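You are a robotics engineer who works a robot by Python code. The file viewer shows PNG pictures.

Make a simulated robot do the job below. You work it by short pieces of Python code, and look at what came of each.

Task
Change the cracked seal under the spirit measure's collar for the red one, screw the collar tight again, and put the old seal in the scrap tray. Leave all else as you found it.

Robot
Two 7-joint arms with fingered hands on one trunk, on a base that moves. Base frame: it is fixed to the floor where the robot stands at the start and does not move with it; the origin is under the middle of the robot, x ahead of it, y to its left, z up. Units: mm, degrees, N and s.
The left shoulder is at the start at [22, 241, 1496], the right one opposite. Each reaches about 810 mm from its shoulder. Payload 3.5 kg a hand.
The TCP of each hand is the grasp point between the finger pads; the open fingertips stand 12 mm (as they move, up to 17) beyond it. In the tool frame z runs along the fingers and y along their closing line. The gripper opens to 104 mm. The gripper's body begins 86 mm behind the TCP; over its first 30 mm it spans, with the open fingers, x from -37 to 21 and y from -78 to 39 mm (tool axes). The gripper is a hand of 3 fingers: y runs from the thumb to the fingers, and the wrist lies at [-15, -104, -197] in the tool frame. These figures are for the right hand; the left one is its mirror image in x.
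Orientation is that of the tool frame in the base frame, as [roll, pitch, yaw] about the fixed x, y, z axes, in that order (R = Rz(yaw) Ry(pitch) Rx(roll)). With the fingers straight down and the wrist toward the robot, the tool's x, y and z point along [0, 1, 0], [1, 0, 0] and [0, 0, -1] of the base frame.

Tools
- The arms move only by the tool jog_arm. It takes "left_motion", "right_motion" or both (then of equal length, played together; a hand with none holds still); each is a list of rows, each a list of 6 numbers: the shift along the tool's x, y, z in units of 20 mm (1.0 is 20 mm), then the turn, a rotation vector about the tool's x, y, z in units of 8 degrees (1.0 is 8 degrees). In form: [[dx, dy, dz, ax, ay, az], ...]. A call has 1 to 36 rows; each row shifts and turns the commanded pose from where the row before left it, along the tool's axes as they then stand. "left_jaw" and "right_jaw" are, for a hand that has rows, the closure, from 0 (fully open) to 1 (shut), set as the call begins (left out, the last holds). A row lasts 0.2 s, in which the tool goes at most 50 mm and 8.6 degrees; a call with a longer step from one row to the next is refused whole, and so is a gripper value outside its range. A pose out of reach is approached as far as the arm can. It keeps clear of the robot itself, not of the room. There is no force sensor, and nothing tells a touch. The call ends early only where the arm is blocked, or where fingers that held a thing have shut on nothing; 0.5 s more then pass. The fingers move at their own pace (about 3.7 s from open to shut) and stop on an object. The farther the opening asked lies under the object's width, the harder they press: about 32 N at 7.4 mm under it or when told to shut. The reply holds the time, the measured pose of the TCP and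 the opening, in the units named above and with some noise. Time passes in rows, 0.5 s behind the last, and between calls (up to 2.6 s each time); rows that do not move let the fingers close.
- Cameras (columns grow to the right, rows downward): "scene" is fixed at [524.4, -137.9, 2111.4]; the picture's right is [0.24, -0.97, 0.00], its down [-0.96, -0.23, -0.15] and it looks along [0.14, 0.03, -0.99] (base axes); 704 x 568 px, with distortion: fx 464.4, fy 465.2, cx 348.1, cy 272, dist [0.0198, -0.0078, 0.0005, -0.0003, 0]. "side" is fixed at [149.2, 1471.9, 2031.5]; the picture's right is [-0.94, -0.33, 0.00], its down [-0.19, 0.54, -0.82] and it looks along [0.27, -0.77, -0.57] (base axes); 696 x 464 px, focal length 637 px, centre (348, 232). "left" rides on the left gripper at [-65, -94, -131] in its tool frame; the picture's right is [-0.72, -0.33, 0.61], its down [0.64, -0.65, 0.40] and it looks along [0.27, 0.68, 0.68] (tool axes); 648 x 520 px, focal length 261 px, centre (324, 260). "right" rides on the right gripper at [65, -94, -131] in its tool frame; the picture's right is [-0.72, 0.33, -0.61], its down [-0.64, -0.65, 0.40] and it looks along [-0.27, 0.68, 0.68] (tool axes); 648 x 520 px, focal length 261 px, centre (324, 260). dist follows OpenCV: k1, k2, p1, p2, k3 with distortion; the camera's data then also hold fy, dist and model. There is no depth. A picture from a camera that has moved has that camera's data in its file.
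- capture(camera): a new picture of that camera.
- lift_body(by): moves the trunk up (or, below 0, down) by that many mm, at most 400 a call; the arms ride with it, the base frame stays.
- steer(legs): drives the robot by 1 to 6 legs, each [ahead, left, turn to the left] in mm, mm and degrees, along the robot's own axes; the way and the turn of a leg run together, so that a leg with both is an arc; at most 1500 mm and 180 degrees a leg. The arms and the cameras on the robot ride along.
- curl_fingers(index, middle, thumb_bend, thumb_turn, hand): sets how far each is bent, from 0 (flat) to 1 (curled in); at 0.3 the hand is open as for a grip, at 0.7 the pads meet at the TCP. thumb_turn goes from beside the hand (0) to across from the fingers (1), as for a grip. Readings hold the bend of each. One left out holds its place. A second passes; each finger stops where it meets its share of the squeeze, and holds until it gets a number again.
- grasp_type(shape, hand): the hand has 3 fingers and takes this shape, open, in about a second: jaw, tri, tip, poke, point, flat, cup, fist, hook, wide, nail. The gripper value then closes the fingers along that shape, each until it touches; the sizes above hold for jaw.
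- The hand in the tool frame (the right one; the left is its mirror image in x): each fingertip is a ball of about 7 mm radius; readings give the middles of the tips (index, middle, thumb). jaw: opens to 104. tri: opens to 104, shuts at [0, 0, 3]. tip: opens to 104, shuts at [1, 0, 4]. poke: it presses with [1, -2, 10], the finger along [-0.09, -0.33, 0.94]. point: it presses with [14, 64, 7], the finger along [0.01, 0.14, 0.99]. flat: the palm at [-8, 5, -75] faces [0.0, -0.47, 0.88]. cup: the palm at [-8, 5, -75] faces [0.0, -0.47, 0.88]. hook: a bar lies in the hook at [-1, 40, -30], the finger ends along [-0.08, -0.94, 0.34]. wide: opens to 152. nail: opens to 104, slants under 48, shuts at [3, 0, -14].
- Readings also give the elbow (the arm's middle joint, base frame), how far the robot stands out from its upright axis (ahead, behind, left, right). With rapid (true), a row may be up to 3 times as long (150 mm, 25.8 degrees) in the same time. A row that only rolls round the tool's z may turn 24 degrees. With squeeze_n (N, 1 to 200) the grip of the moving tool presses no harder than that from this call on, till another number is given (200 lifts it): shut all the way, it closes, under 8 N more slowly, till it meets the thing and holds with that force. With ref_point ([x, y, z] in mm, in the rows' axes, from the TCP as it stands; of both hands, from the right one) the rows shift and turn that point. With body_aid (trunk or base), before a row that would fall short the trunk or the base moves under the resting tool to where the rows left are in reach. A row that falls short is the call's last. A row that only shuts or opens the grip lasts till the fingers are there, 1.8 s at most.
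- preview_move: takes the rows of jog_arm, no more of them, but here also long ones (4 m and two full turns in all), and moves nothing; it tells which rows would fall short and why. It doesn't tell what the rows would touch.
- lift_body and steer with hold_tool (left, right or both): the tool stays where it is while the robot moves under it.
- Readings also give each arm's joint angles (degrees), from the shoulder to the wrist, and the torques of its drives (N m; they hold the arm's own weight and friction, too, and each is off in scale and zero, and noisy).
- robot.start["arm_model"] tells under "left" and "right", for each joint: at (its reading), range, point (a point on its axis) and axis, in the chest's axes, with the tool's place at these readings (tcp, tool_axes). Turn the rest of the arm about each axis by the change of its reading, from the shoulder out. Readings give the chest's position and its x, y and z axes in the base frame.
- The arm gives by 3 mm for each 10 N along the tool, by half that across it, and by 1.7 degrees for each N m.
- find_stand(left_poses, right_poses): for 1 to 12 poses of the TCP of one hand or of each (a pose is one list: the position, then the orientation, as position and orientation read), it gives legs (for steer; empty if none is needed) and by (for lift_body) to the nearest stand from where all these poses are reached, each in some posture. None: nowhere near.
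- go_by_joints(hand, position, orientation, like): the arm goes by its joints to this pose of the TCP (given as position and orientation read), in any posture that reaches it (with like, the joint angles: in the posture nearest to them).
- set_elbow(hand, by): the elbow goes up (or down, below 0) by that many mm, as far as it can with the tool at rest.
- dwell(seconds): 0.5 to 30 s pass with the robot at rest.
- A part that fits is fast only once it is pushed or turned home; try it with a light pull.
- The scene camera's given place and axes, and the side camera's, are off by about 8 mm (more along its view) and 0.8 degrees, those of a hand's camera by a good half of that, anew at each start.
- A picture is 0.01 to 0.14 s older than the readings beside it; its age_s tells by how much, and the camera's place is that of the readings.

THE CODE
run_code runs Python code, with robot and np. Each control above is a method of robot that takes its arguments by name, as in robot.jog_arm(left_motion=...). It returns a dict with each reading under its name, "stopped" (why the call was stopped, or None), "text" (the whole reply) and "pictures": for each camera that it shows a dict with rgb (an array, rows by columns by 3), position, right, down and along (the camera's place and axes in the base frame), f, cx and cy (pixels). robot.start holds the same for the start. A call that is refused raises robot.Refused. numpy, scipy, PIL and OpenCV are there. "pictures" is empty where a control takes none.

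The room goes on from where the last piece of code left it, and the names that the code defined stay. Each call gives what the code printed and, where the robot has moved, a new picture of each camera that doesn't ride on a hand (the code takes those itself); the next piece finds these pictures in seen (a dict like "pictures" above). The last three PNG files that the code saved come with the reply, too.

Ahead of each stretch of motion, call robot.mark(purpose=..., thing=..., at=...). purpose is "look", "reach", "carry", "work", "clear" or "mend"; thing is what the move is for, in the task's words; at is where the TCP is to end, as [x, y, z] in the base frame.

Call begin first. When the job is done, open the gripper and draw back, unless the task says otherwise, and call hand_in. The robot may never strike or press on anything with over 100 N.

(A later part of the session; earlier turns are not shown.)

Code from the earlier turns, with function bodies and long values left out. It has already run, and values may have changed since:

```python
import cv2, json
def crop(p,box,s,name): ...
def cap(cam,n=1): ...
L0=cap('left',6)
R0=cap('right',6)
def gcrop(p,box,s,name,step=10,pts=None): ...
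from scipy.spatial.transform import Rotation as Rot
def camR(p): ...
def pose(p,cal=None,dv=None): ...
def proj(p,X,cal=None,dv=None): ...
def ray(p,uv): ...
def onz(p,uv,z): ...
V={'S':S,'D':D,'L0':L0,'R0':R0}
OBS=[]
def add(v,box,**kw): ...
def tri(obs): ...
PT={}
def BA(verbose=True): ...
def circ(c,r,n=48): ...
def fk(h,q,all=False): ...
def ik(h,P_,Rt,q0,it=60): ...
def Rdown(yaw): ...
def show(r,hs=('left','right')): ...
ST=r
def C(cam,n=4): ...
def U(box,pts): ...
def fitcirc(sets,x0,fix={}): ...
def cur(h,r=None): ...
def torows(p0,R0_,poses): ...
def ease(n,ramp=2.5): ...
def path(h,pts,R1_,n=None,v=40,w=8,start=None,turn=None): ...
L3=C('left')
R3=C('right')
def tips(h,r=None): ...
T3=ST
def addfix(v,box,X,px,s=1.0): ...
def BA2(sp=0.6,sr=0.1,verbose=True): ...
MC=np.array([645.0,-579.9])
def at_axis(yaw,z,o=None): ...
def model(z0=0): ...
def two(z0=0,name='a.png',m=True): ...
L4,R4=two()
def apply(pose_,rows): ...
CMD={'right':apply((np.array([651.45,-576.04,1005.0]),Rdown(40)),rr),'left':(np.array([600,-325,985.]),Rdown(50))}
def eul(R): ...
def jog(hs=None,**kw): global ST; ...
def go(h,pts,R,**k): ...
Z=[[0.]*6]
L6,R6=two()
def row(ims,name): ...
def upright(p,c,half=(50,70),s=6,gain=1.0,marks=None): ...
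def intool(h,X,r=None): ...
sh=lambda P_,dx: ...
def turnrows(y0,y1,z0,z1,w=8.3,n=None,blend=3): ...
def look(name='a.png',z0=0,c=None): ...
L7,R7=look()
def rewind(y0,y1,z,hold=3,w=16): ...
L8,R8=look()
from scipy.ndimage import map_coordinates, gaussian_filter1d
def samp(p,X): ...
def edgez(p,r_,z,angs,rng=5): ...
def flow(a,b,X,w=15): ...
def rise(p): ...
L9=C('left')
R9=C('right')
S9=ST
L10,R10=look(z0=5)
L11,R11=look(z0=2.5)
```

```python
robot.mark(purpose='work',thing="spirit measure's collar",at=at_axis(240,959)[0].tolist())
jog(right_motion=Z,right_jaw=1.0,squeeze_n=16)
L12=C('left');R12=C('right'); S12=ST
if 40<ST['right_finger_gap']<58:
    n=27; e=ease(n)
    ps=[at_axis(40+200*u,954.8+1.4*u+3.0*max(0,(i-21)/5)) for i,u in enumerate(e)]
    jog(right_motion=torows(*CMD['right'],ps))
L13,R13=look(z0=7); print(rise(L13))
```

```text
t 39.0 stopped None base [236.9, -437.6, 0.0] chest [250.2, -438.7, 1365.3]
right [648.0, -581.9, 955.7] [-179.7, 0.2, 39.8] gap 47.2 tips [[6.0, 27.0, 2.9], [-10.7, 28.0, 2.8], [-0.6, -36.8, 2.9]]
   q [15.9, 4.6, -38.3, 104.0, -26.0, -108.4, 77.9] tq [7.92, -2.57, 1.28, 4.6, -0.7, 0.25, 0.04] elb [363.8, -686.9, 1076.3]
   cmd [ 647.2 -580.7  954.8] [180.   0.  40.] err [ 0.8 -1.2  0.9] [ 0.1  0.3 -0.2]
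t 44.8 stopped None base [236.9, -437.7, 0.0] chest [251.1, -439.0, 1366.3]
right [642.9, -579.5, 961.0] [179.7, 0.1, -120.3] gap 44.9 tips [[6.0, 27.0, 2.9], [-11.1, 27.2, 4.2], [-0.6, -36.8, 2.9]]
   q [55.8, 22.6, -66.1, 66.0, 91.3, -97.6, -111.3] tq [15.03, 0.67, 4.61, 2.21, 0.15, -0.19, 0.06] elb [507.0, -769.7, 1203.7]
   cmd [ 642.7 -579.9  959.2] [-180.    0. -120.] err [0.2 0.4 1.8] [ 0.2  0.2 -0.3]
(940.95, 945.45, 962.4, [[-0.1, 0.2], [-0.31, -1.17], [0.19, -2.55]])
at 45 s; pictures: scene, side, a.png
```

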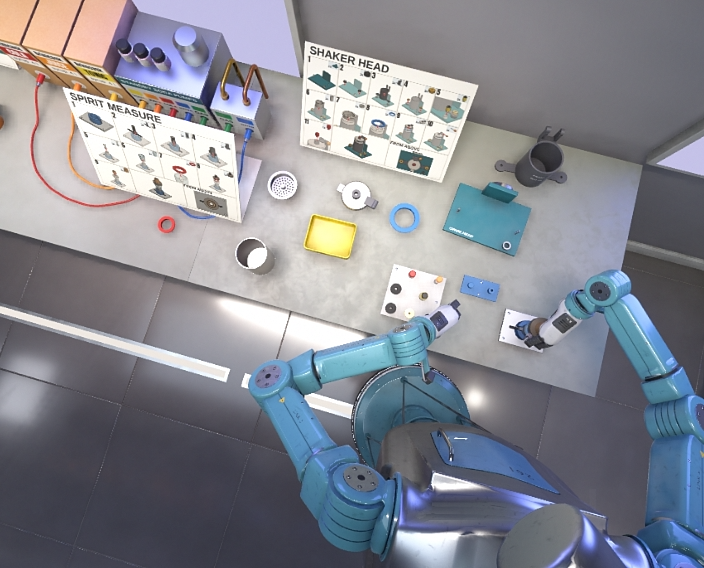

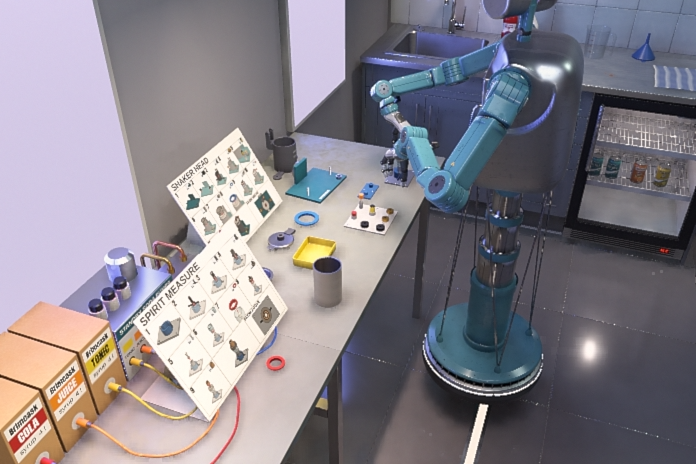

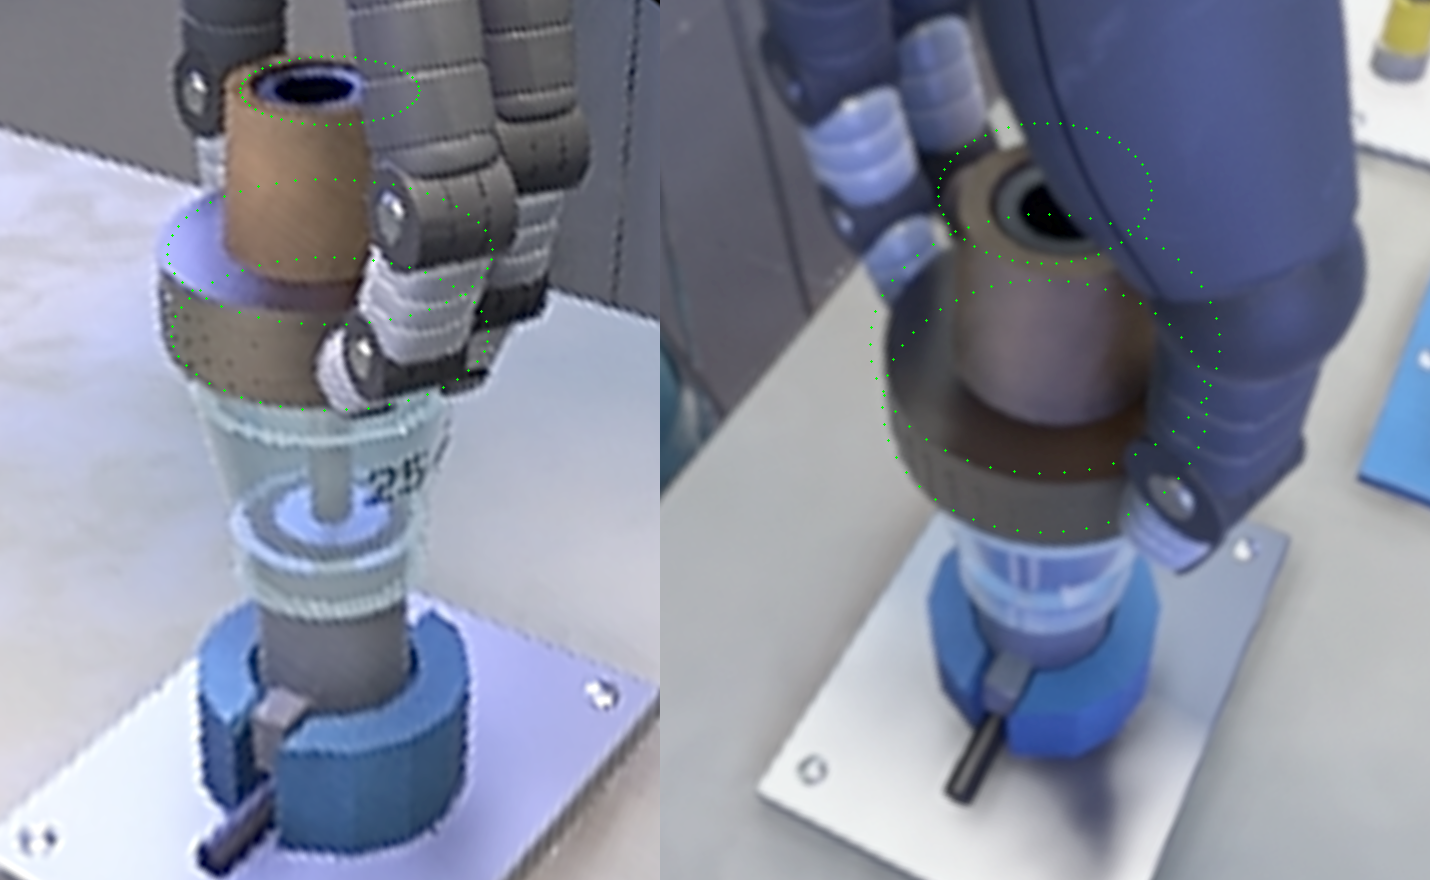

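```python
def gripoff():
    t=np.array(ST['right_fingertips']); c=(t[:2].mean(0)+t[2])/2; return np.array([c[0],c[1]+0.4,0])
robot.mark(purpose='work',thing="spirit measure's collar",at=at_axis(240,956)[0].tolist())
jog(right_motion=torows(*CMD['right'],[at_axis(240,956.0,gripoff())]))
robot.mark(purpose='reach',thing="spirit measure's collar",at=at_axis(40,956)[0].tolist())
jog(right_motion=rewind(240,40,956.0),right_jaw=0.3,rapid=True)
L14,R14=look(z0=3.9); print(rise(L14))
```

```text
t 45.3 stopped None base [236.9, -437.7, 0.0] chest [251.1, -438.9, 1366.3]
right [640.9, -581.3, 958.2] [179.9, 0.0, -120.2] gap 44.9 tips [[6.0, 27.0, 2.9], [-11.1, 27.2, 4.2], [-0.6, -36.8, 2.9]]
   q [55.4, 22.7, -66.2, 66.4, 91.0, -97.3, -111.1] tq [13.25, 1.35, 4.11, 2.45, 0.2, -0.12, 0.1] elb [506.4, -770.9, 1205.8]
   cmd [ 640.4 -579.   956. ] [-180.    0. -120.] err [ 0.5 -2.3  2.2] [ 0.1  0.1 -0.2]
t 50.3 stopped None base [236.9, -437.7, 0.0] chest [251.2, -438.9, 1365.8]
right [646.4, -580.9, 957.6] [-179.9, 0.0, 39.9] gap 75.4 tips [[5.4, 43.5, 4.0], [-11.3, 43.7, 3.6], [0.1, -43.6, 3.3]]
   q [16.8, 6.0, -39.8, 104.5, -24.3, -109.3, 79.5] tq [7.94, -2.9, 0.96, 4.08, -0.68, 0.15, 0.11] elb [365.8, -692.2, 1078.7]
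   cmd [ 647.2 -580.7  956. ] [180.   0.  40.] err [-0.8 -0.2  1.6] [ 0.1  0.1 -0.1]
(944.3, 943.4, 962.2, [[-0.02, 0.18], [0.48, -0.09], [0.2, -0.29]])
at 50 s; pictures: scene, side, a.png
```

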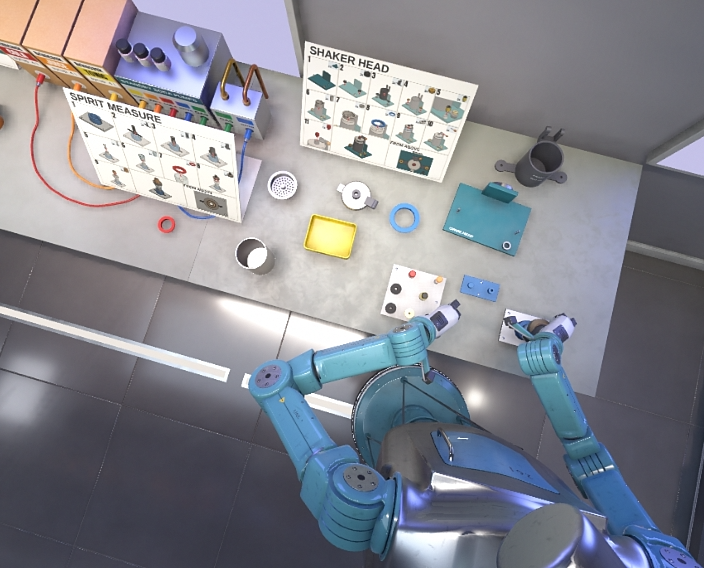

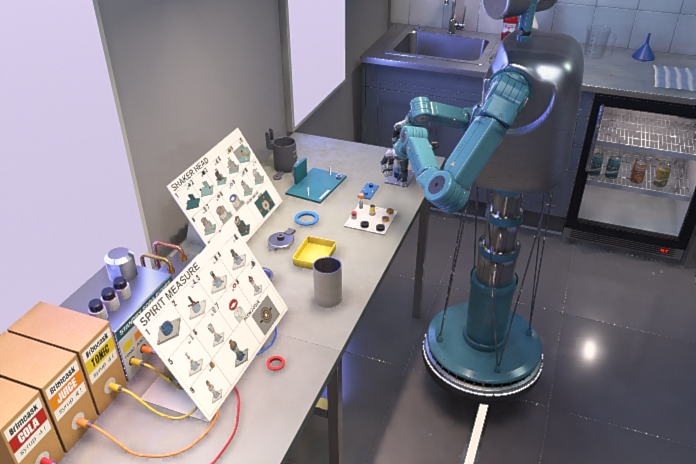

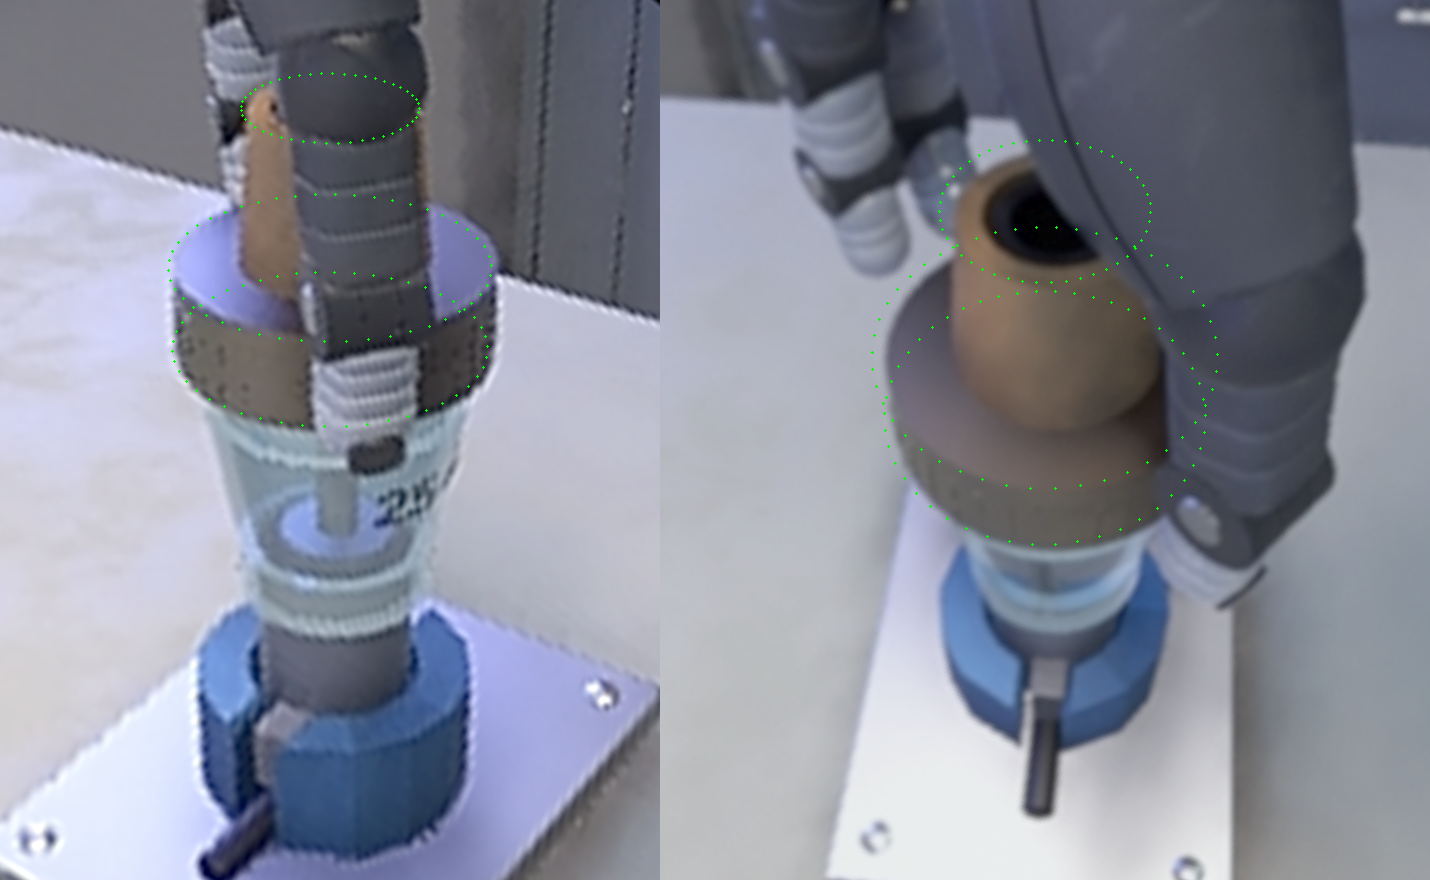

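```python
def stroke(y0,y1,z0,dz,lift=0,n=27,o=None):
    o=gripoff() if o is None else o
    d=CMD['right'][0]-at_axis(y0,z0,o)[0]; ps=[]
    for i,u in enumerate(ease(n)):
        p,R=at_axis(y0+(y1-y0)*u,z0+dz*u+lift*max(0,(i-(n-6))/5),o); ps.append((p+d*max(0,1-(i+1)/3),R))
    return torows(*CMD['right'],ps)
robot.mark(purpose='work',thing="spirit measure's collar",at=at_axis(240,960.4)[0].tolist())
jog(right_motion=Z,right_jaw=1.0,squeeze_n=16)
L15=C('left');R15=C('right'); S15=ST; print(gripoff())
if 40<ST['right_finger_gap']<58:
    jog(right_motion=stroke(40,240,956,1.4,3))
L16,R16=look(z0=8); print(rise(L16))
```

```text
t 52.6 stopped None base [236.9, -437.6, 0.0] chest [251.2, -438.9, 1365.8]
right [647.1, -581.6, 956.3] [-179.9, 0.0, 39.9] gap 47.7 tips [[5.9, 28.1, 4.2], [-10.7, 27.8, 3.4], [0.5, -36.2, 2.7]]
   q [16.8, 5.9, -39.9, 104.5, -24.3, -109.3, 79.7] tq [7.96, -2.33, 1.39, 4.72, -0.67, 0.22, 0.06] elb [369.0, -690.4, 1075.0]
   cmd [ 647.2 -580.7  956. ] [180.   0.  40.] err [-0.1 -0.9  0.3] [ 0.1  0.1 -0.1]
[-0.9 -3.7  0. ]
t 59.0 stopped None base [236.9, -437.6, 0.0] chest [251.0, -438.9, 1366.6]
right [640.0, -579.8, 963.6] [-179.8, 0.0, -120.3] gap 45.6 tips [[6.7, 27.8, 3.9], [-11.6, 27.0, 3.7], [1.1, -35.1, 2.9]]
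   q [56.3, 23.5, -67.4, 67.8, 92.2, -96.6, -110.1] tq [12.67, 1.22, 4.28, 2.44, 0.39, -0.15, 0.12] elb [510.9, -779.2, 1207.5]
   cmd [ 641.3 -578.9  960.4] [-180.    0. -120.] err [-1.3 -0.9  3.2] [-0.1 -0.2 -0.3]
(938.0, 945.35, 956.7, [[-0.04, 0.08], [0.43, -0.34], [0.08, -0.36]])
at 59 s; pictures: scene, side, a.png
```

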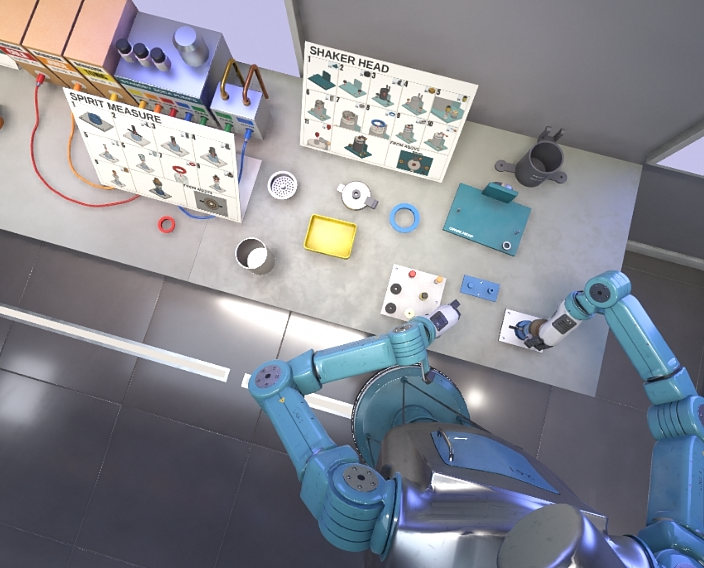

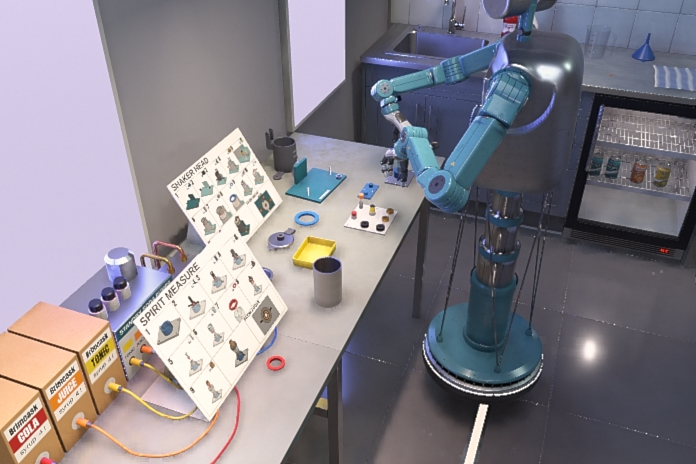

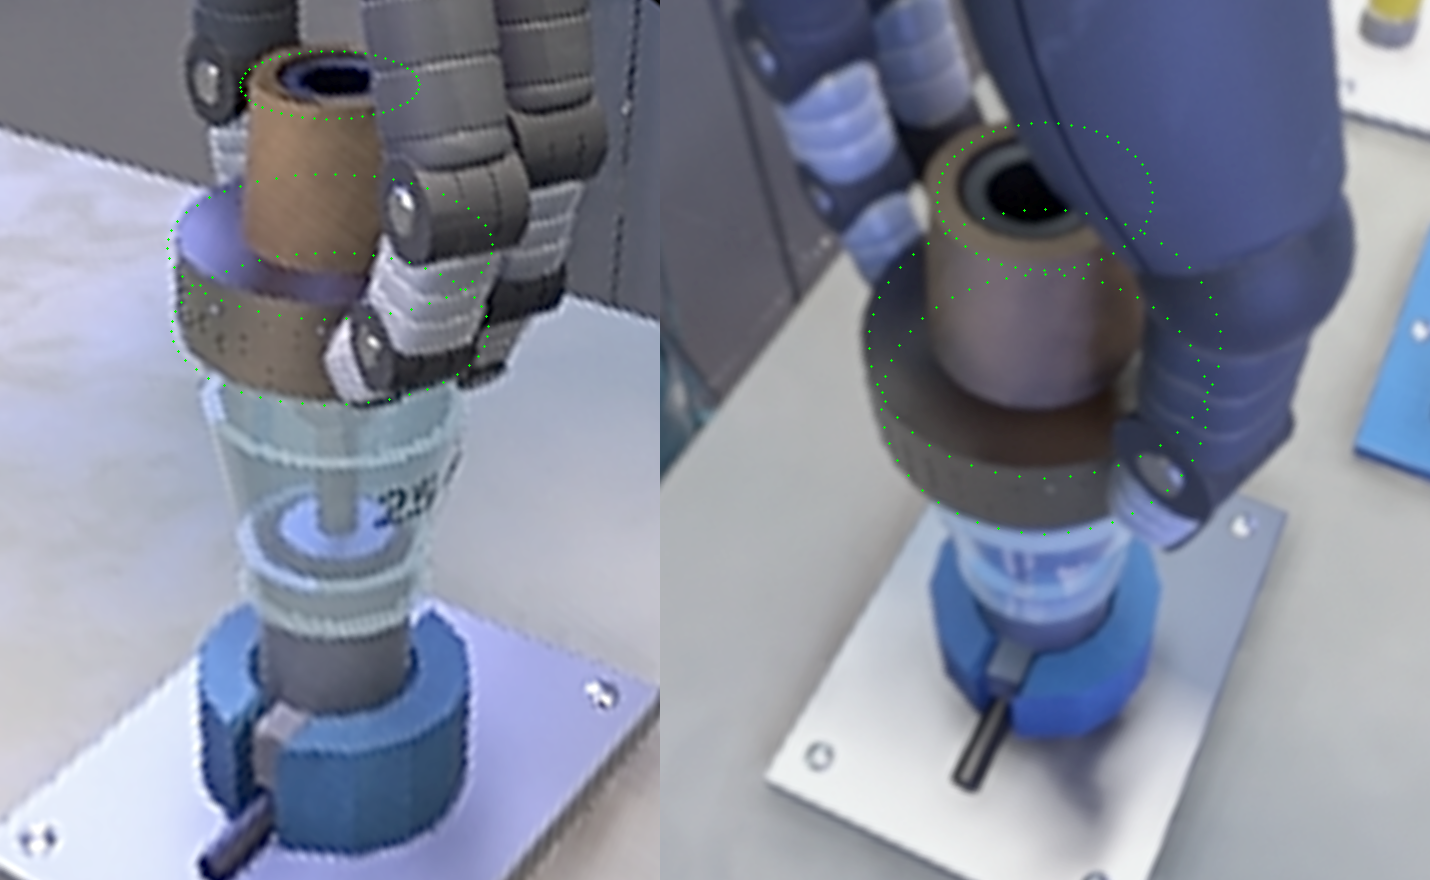

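```python
S16=ST; FREE=CMD['right']
p,R=CMD['right']
ps=[(p+[0,0,z],R) for z in (2,6,12,20,30,41,50,55)]
robot.mark(purpose='carry',thing="spirit measure's collar",at=ps[-1][0].tolist())
jog(right_motion=torows(p,R,ps))
L17=C('left');R17=C('right'); S17=ST
row([upright(L17,[*MC,950],(60,90),5.5,1.3),upright(R17,[*MC,950],(70,90),5.5,1.3)],'a.png')
```

```text
t 60.9 stopped None base [236.9, -437.7, 0.0] chest [251.0, -438.9, 1366.6]
right [640.6, -580.2, 1017.3] [-179.7, 0.0, -120.3] gap 45.6 tips [[5.8, 27.9, 4.2], [-11.6, 27.0, 3.7], [-0.3, -36.2, 2.9]]
   q [59.5, 26.0, -64.6, 75.3, 95.3, -101.3, -103.3] tq [13.32, 0.88, 4.58, 1.95, 0.51, -0.21, 0.09] elb [513.3, -790.5, 1224.5]
   cmd [ 641.3 -578.9 1015.4] [-180.    0. -120.] err [-0.7 -1.3  1.9] [-0.2 -0.3 -0.3]
at 61 s; pictures: scene, side, a.png
```

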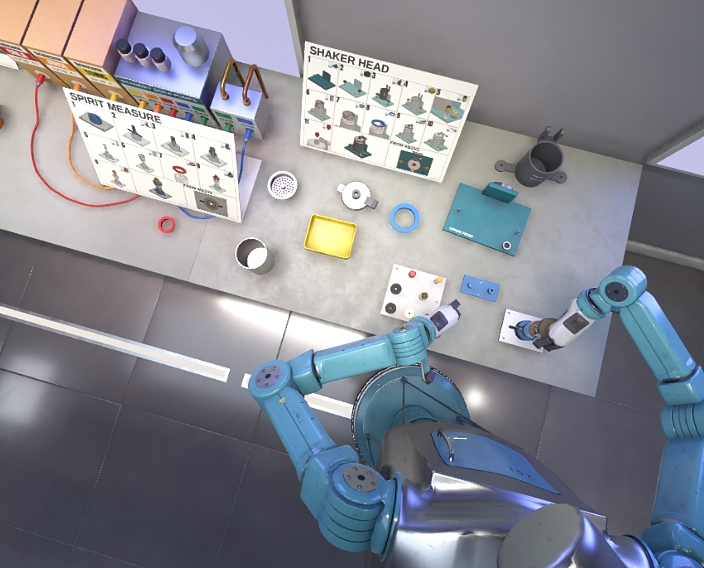

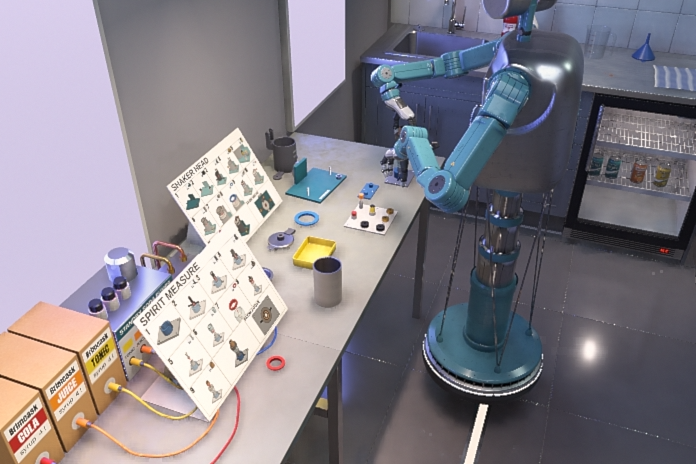

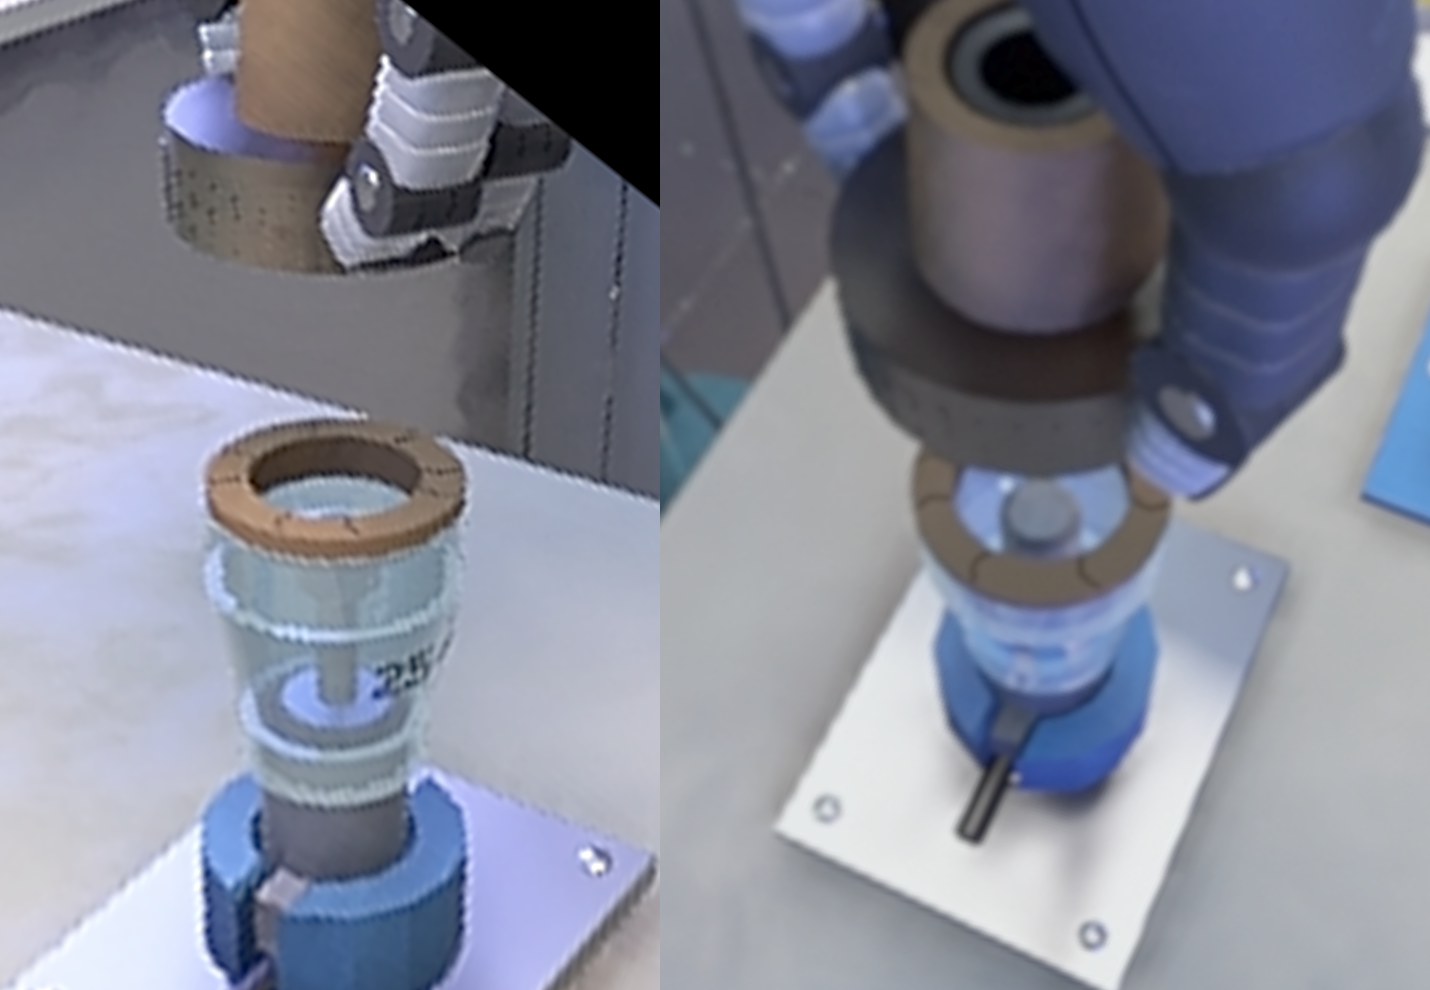

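```python
def upuv(p,c,half,s,pts):
    R,t=pose(p); a=np.array(c)-t; a/=np.linalg.norm(a); rt=np.cross(a,[0,0,1]); rt/=np.linalg.norm(rt); dn=np.cross(a,rt)
    return [proj(p,np.array(c)+(X/s-half[0])*rt+(Y/s-half[1])*dn) for X,Y in pts]
so=[(L17,upuv(L17,[*MC,950],(60,90),5.5,[(207,483),(335,420),(465,483),(335,538),(250,438),(420,438)])),(R17,upuv(R17,[*MC,950],(70,90),5.5,sh([(912,485),(1170,500)],660)))]
si=[(L17,upuv(L17,[*MC,950],(60,90),5.5,[(249,475),(335,438),(423,475),(335,517)])),(R17,upuv(R17,[*MC,950],(70,90),5.5,sh([(954,490),(1040,558),(1129,490),(980,538),(1105,536)],660)))]
print(fitcirc(so,[*MC,953,23]),fitcirc(si,[*MC,953,16]))
offL=np.array([1.2,-1.5,0])
def atL(c,yaw,z,o=None):
    R=Rdown(yaw); return np.array([c[0],c[1],z])-R@(offL if o is None else o),R
pl_,Rl=atL(MC,50,985)
rl=go('left',[[620,-450,1010],[pl_[0],pl_[1]+15,1010],pl_],Rl,v=32)
n=len(rl)
rr=go('right',[[620,-760,1018]],CMD['right'][1],n=n-1)+Z
print(n,np.abs(np.array(rr)).max(0))
pv=robot.preview_move(left_motion=rl,right_motion=rr); print(pv['text'])
if pv['text'].startswith('every row'):
    robot.mark(purpose='reach',thing="cracked seal",at=pl_.tolist())
    jog(left_motion=rl,right_motion=rr)
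    L18=C('left',8);R18=C('right'); S18=ST
    row([upright(L18,[*MC,950],(60,70),8,1.2),gcrop(R18,(240,240,390,400),4,None)],'a.png')
```

```text
(array([ 644.8, -581.5,  953.1,   23. ]), 0.44) (array([ 644.1, -579.9,  954.2,   15.5]), 0.29)
11 [1.  0.4 0.  0.  0.  0. ]
every row is in reach
left fingertips at the last pose, as now bent (base frame): [[671.0, -610.0, 981.0], [682.0, -597.0, 981.0], [615.0, -555.0, 982.0]]
right fingertips at the last pose, as now bent (base frame): [[591.0, -752.0, 1016.0], [600.0, -738.0, 1016.0], [649.0, -779.0, 1017.0]]
t 63.4 stopped None base [236.9, -437.6, 0.0] chest [251.2, -438.9, 1366.1]
left [647.5, -579.6, 986.4] [-180.0, -0.1, 50.1] gap 64.8 tips [[-5.6, 39.1, 3.8], [10.5, 39.6, 3.8], [-0.3, -39.7, 3.5]]
   q [43.7, -3.2, -69.4, 84.9, 17.8, -70.9, 34.5] tq [9.49, -3.49, 2.73, 3.73, -0.42, 0.74, 0.06] elb [480.2, -240.6, 1150.3]
right [618.3, -762.5, 1019.2] [179.8, -0.2, -120.3] gap 45.6 tips [[5.8, 27.9, 4.2], [-11.6, 27.0, 3.7], [-0.3, -36.2, 2.9]]
   q [56.3, 49.1, -61.6, 78.5, 99.0, -106.7, -121.7] tq [11.88, 3.67, 4.62, 1.67, 0.32, -0.35, 0.12] elb [454.6, -891.2, 1250.5]
   cmd [ 645.4 -581.8  985. ] [180.   0.  50.] err [2.1 2.2 1.4] [ 0.1 -0.1  0.1]
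   cmd [ 620. -760. 1018.] [-180.    0. -120.] err [-1.7 -2.5  1.2] [-0.1  0.3 -0.3]
at 63 s; pictures: scene, side, a.png
```

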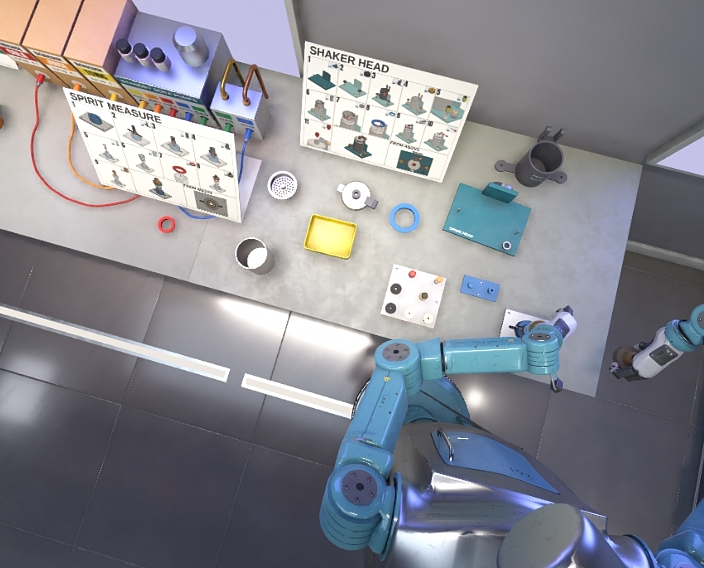

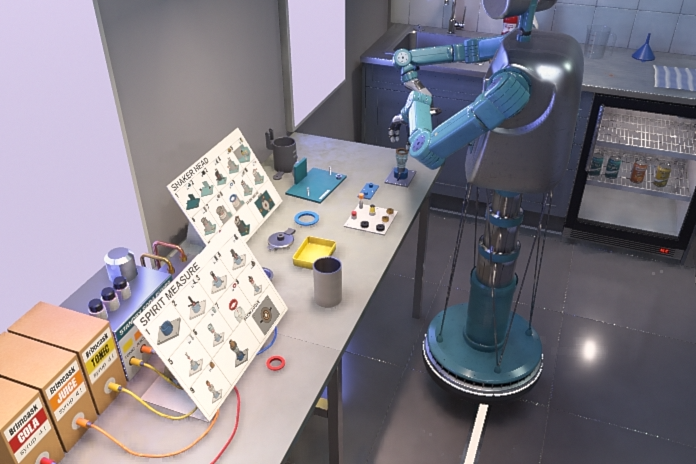

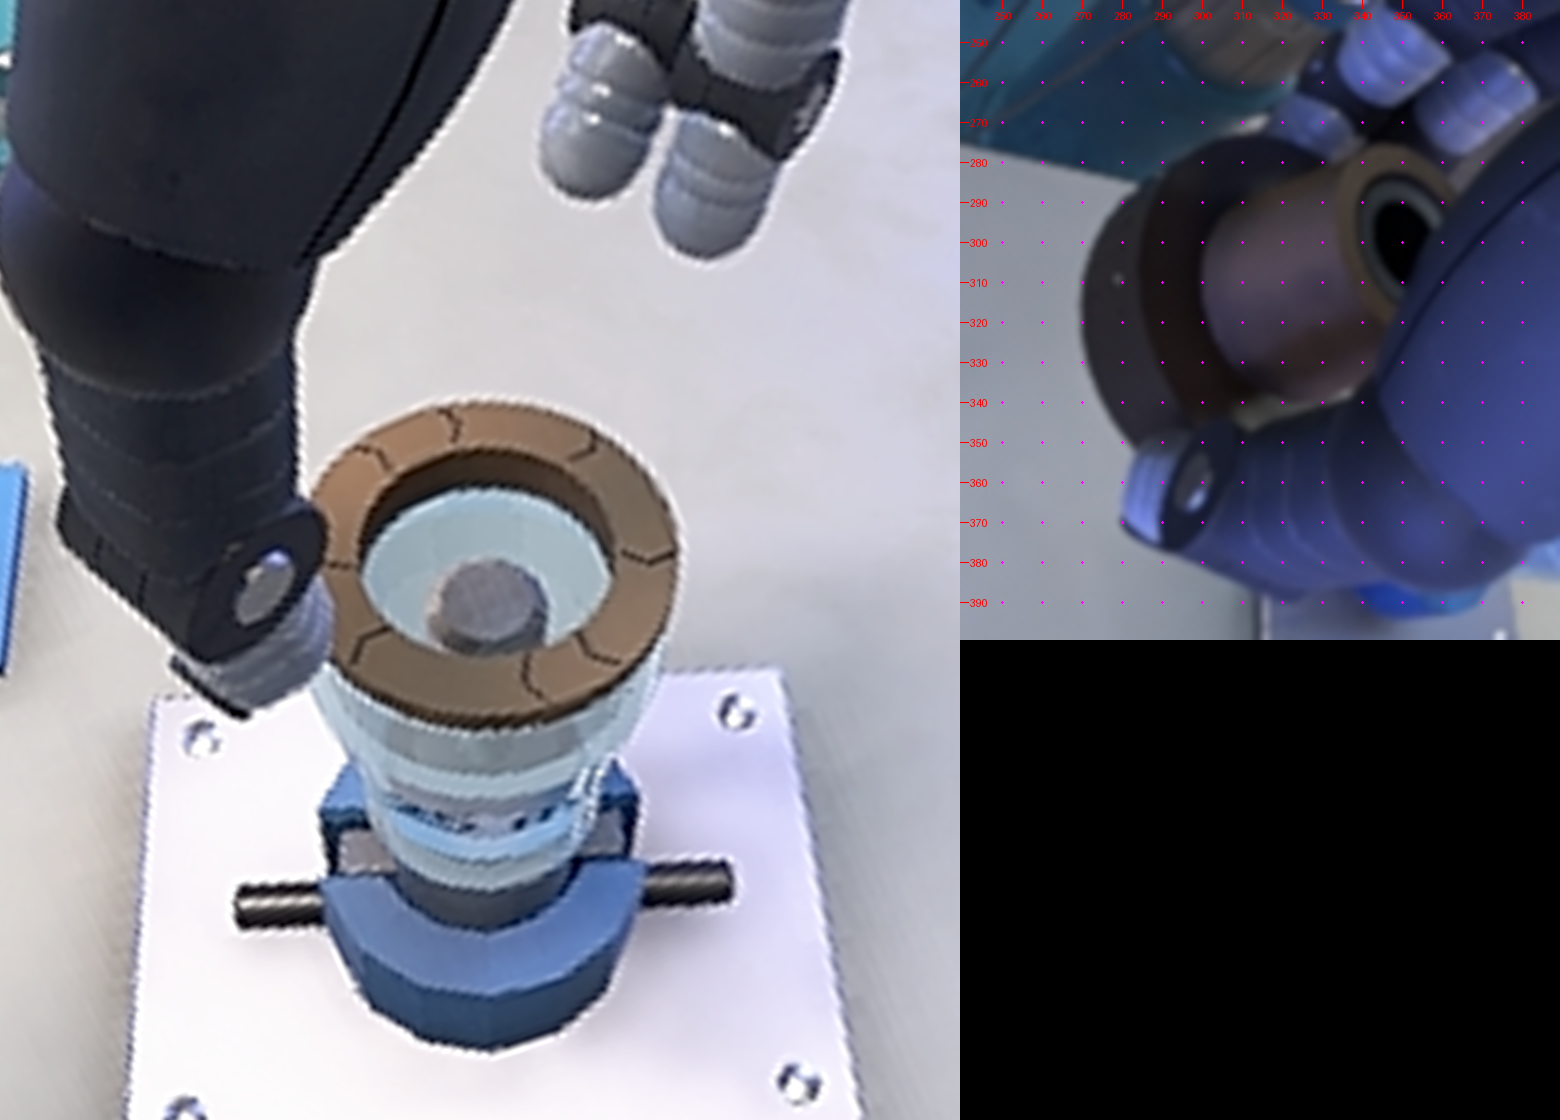

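```python
def addup(v,c,half,s,dx=0,**kw):
    for k,q in kw.items(): OBS.append((v,k,upuv(V[v],c,half,s,[(q[0]-dx,q[1])])[0]))
V.update(L18=L18,R17=R17)
so.append((L18,upuv(L18,[*MC,950],(60,70),8,[(485,401),(620,445),(681,560),(630,668),(485,716),(350,662),(350,452)])))
si.append((L18,upuv(L18,[*MC,950],(60,70),8,[(485,448),(580,480),(616,555),(575,628),(485,655),(395,625),(359,555),(395,480)])))
sb=[(L18,upuv(L18,[*MC,950],(60,70),8,[(485,488),(400,517),(575,519)])),(L17,upuv(L17,[*MC,950],(60,90),5.5,[(335,475),(285,482),(385,482)]))]
sf=[(L18,upuv(L18,[*MC,950],(60,70),8,[(485,730),(400,712),(570,712)])),(L17,upuv(L17,[*MC,950],(60,90),5.5,[(335,558),(260,545),(410,546)]))]
addup('L18',[*MC,950],(60,70),8,MSA=(202,739),MSB=(737,711),MSC=(798,1082),MA=(152,697),MB=(779,671))
addup('R17',[*MC,950],(70,90),5.5,660,MSB=(1092,934),MSC=(827,808),MSA=(1242,577),MC=(775,826),MA=(1287,561))
BA2(0.5,0.08)
a=fitcirc(so,[*MC,953,23]);b=fitcirc(si,[*MC,953,16]);print(a,b)
print(fitcirc(sb,[*MC,946,16],{0:b[0][0],1:b[0][1],3:b[0][3]}),fitcirc(sf,[*MC,950,16],{0:a[0][0],1:a[0][1],3:a[0][3]}))
print(np.mean([PT[k] for k in('MA','MB','MC','MD')],0))
print(intool('left',a[0]),intool('left',L18['position']))
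row([upright(L17,[*MC,945],(32,30),12,1.0),upright(L18,[*MC,955],(50,60),7,1.2,tips('left'))],'a.png')
```

```text
cost 79.66688648660286 474
scene [1.18, 4.85, -6.69, -0.44, -0.81, 0.04]
side [2.14, -3.28, 0.06, 0.54, 0.23, 0.41]
left [1.96, 0.16, -10.08, 0.16, 0.48, 0.21]
right [-0.87, 0.21, -0.17, -0.13, 0.28, -0.01]
L0 [-0.01, 0.26, 0.31, 0.0, -0.01, -0.0]
R0 [0.44, -0.08, 0.27, -0.04, -0.08, 0.0]
L1 [-0.44, 0.36, 0.01, 0.03, 0.07, 0.05]
L2 [-0.04, 0.04, 0.03, 0.03, -0.02, 0.02]
R2 [0.15, 0.16, 0.28, 0.04, -0.03, -0.02]
L3 [0.09, -0.08, -0.68, 0.02, 0.05, -0.01]
R3 [-0.43, -0.22, -0.24, -0.02, 0.09, 0.0]
L18 [0.21, -0.0, -0.08, -0.01, -0.02, 0.02]
R17 [0.07, -0.39, -0.05, -0.06, -0.01, 0.0]
cork [ 644.5 -579.3  986.3]
MA [ 690.8 -521.6  847. ]
MC [ 598.  -637.6  847. ]
WA [ 738.7 -198.4  845. ]
red [695.7 447.7 846.7]
fix [[-0.9, 0.3], [-0.0, -0.5], [0.6, 1.3], [-0.7, 1.8], [0.4, 0.5], [1.5, -0.7], [-0.4, -0.9], [-0.6, -1.4], [1.8, -1.5], [-0.5, -1.8]]
(array([ 644.5, -580.8,  953.4,   23.3]), 0.46) (array([ 644.4, -580.5,  953.8,   15.7]), 0.22)
(array([ 644.4, -580.5,  945.8,   15.7]), 0.23) (array([ 644.5, -580.8,  950. ,   23.3]), 0.3)
[ 644.4 -579.6  846.9]
[-2.9 -1.5 33. ] [ -65.9  -93.6 -130.3]
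at 63 s; pictures: a.png
```

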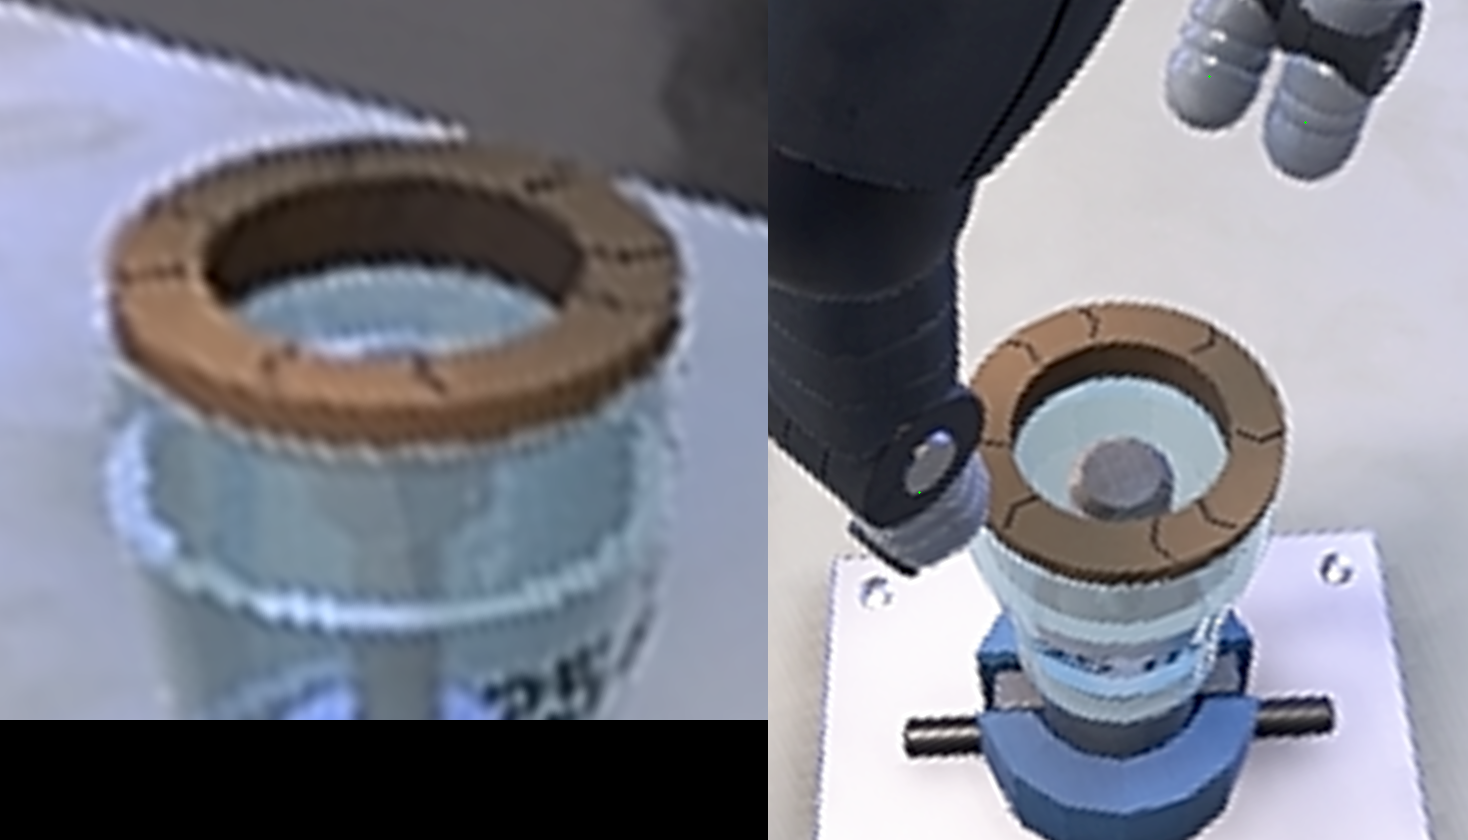

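```python
SC=np.array([644.5,-580.6]); offL=np.array([1.2,-0.3,0])
CR={'left':np.array([[-0.719,0.6405,0.269],[-0.3255,-0.6533,0.6835],[0.614,0.4037,0.678]]),'right':np.array([[-0.719,-0.6405,-0.269],[0.3255,-0.6533,0.6835],[-0.614,0.4037,0.678]])}
prs=[('left',L3,T3),('left',L9,S9),('left',L12,S12),('left',L15,S15),('left',L16,S16),('left',L17,S17),('left',L18,S18),('left',L0,robot.start),('right',R3,T3),('right',R9,S9),('right',R12,S12),('right',R15,S15),('right',R16,S16),('right',R17,S17),('right',R18,S18),('right',R0,robot.start)]
a=np.array([intool(h,p['position'],s)*([-1,1,1] if h=='left' else 1) for h,p,s in prs]); print(a.mean(0),a.std(0))
CT={'right':a.mean(0),'left':a.mean(0)*[-1,1,1]}
for h in CR: CR[h]=Rot.from_matrix([cur(h,s)[1].T@camR(p) for hh,p,s in prs if hh==h]).mean().as_matrix()
def tcpc(p):
    R=camR(p)@CR[p['cam']].T; return p['position']-R@CT[p['cam']],R
e=(tcpc(L18)[0]+cur('left')[0])/2-CMD['left'][0]; print(tcpc(L18)[0],e)
tg,Rl=atL(SC,50,956.8)
robot.mark(purpose='reach',thing="cracked seal",at=tg.tolist())
jog(left_motion=go('left',[tg-e+[0,0,14],tg-e],Rl,n=4),left_jaw=0.44)
L19=C('left',8); print(tg,tcpc(L19)[0]); print(tips('left'))
smodel=np.vstack([circ([*SC,953.7],23.4),circ([*SC,953.7],15.7)])
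upright(L19,[*MC,950],(60,55),9,1.2,np.vstack([smodel,tips('left')])).save('a.png')
```

```text
[  65.5  -93.7 -131.2] [0.7 0.7 0.8]
[ 647.1 -579.8  985.3] [1.9 2.1 0.9]
t 64.7 stopped None base [236.9, -437.6, 0.0] chest [251.0, -438.8, 1366.3]
left [643.4, -581.8, 955.7] [179.9, 0.0, 50.1] gap 58.2 tips [[-6.1, 35.4, 2.9], [10.5, 35.7, 4.2], [0.4, -37.2, 2.9]]
   q [46.7, -2.1, -77.6, 81.0, 19.5, -64.4, 41.3] tq [9.73, -4.11, 3.18, 3.11, -0.35, 0.66, -0.03] elb [486.8, -234.9, 1157.5]
   cmd [ 642.  -583.8  955.9] [180.   0.  50.] err [ 1.4  2.  -0.2] [-0.1 -0.1  0.1]
[ 644.  -581.7  956.8] [ 642.5 -583.   953.8]
[[ 666.6 -609.2  952.9]
 [ 677.5 -596.6  951.6]
 [ 615.1 -557.6  952.7]]
at 65 s; pictures: scene, side, a.png
```

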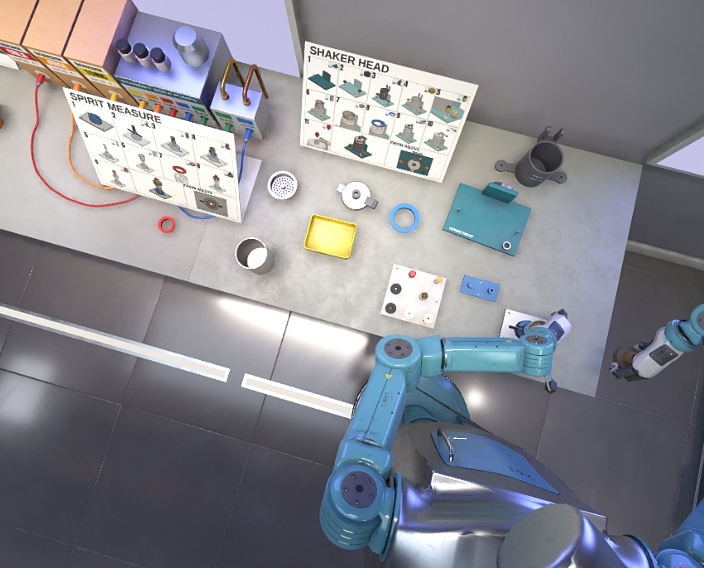

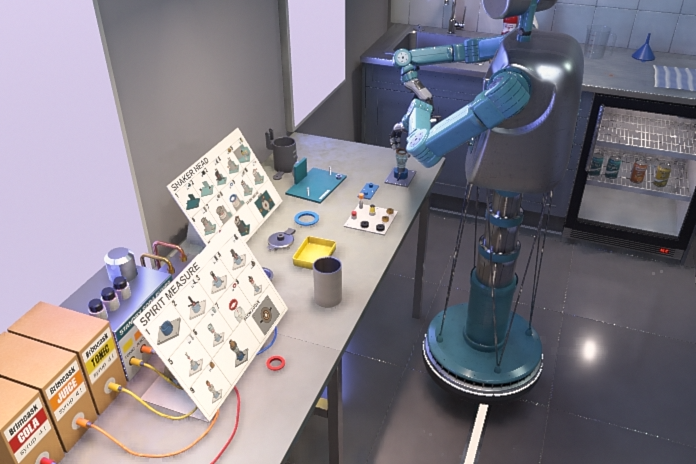

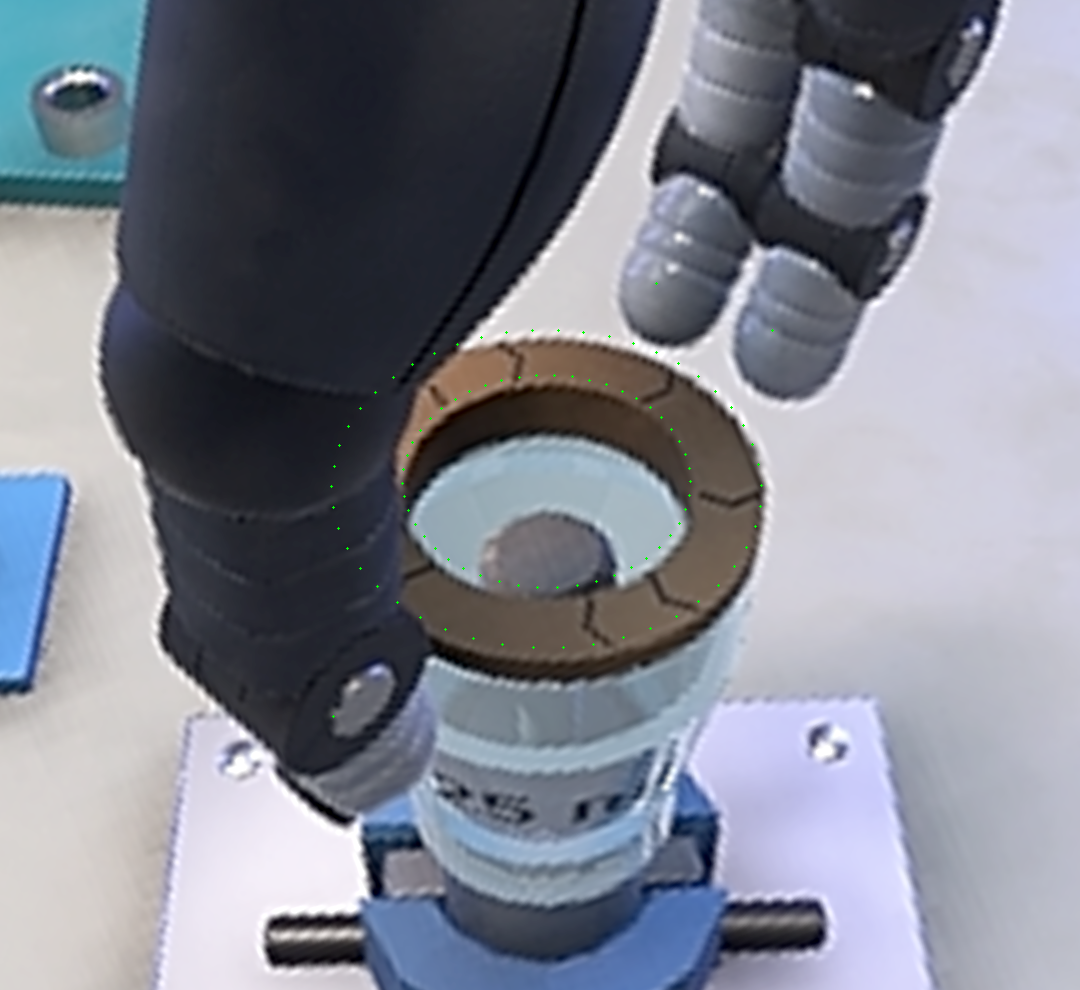

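```python
p,R=CMD['left']
jog(left_motion=torows(p,R,[(p+[0.3,0.2,0.6],R)])+Z*5,left_jaw=1.0,squeeze_n=5)
L20=C('left',8); S20=ST; print(tcpc(L20)[0]); print(tips('left'),ST['right_finger_gap'])
upright(L20,[*MC,950],(60,55),9,1.2,np.vstack([smodel,tips('left')])).save('a.png')
```

```text
t 66.9 stopped None base [236.9, -437.6, 0.0] chest [252.4, -439.4, 1366.7]
left [640.7, -583.3, 955.5] [179.9, -0.1, 50.2] gap 40.9 tips [[-6.0, 26.1, 3.9], [11.1, 26.7, 4.5], [0.5, -30.2, 2.8]]
   q [48.1, -1.9, -79.1, 81.2, 20.5, -64.2, 42.7] tq [10.11, -3.56, 3.21, 3.07, -0.37, 0.57, 0.01] elb [493.7, -237.3, 1160.7]
   cmd [ 642.3 -583.6  956.5] [180.   0.  50.] err [-1.6  0.3 -1. ] [ 0.  -0.1  0.2]
[ 642.8 -583.5  956.5]
[[ 656.9 -604.6  951.6]
 [ 668.3 -591.9  951.1]
 [ 617.8 -563.6  952.6]] 45.6
at 67 s; pictures: scene, side, a.png
```

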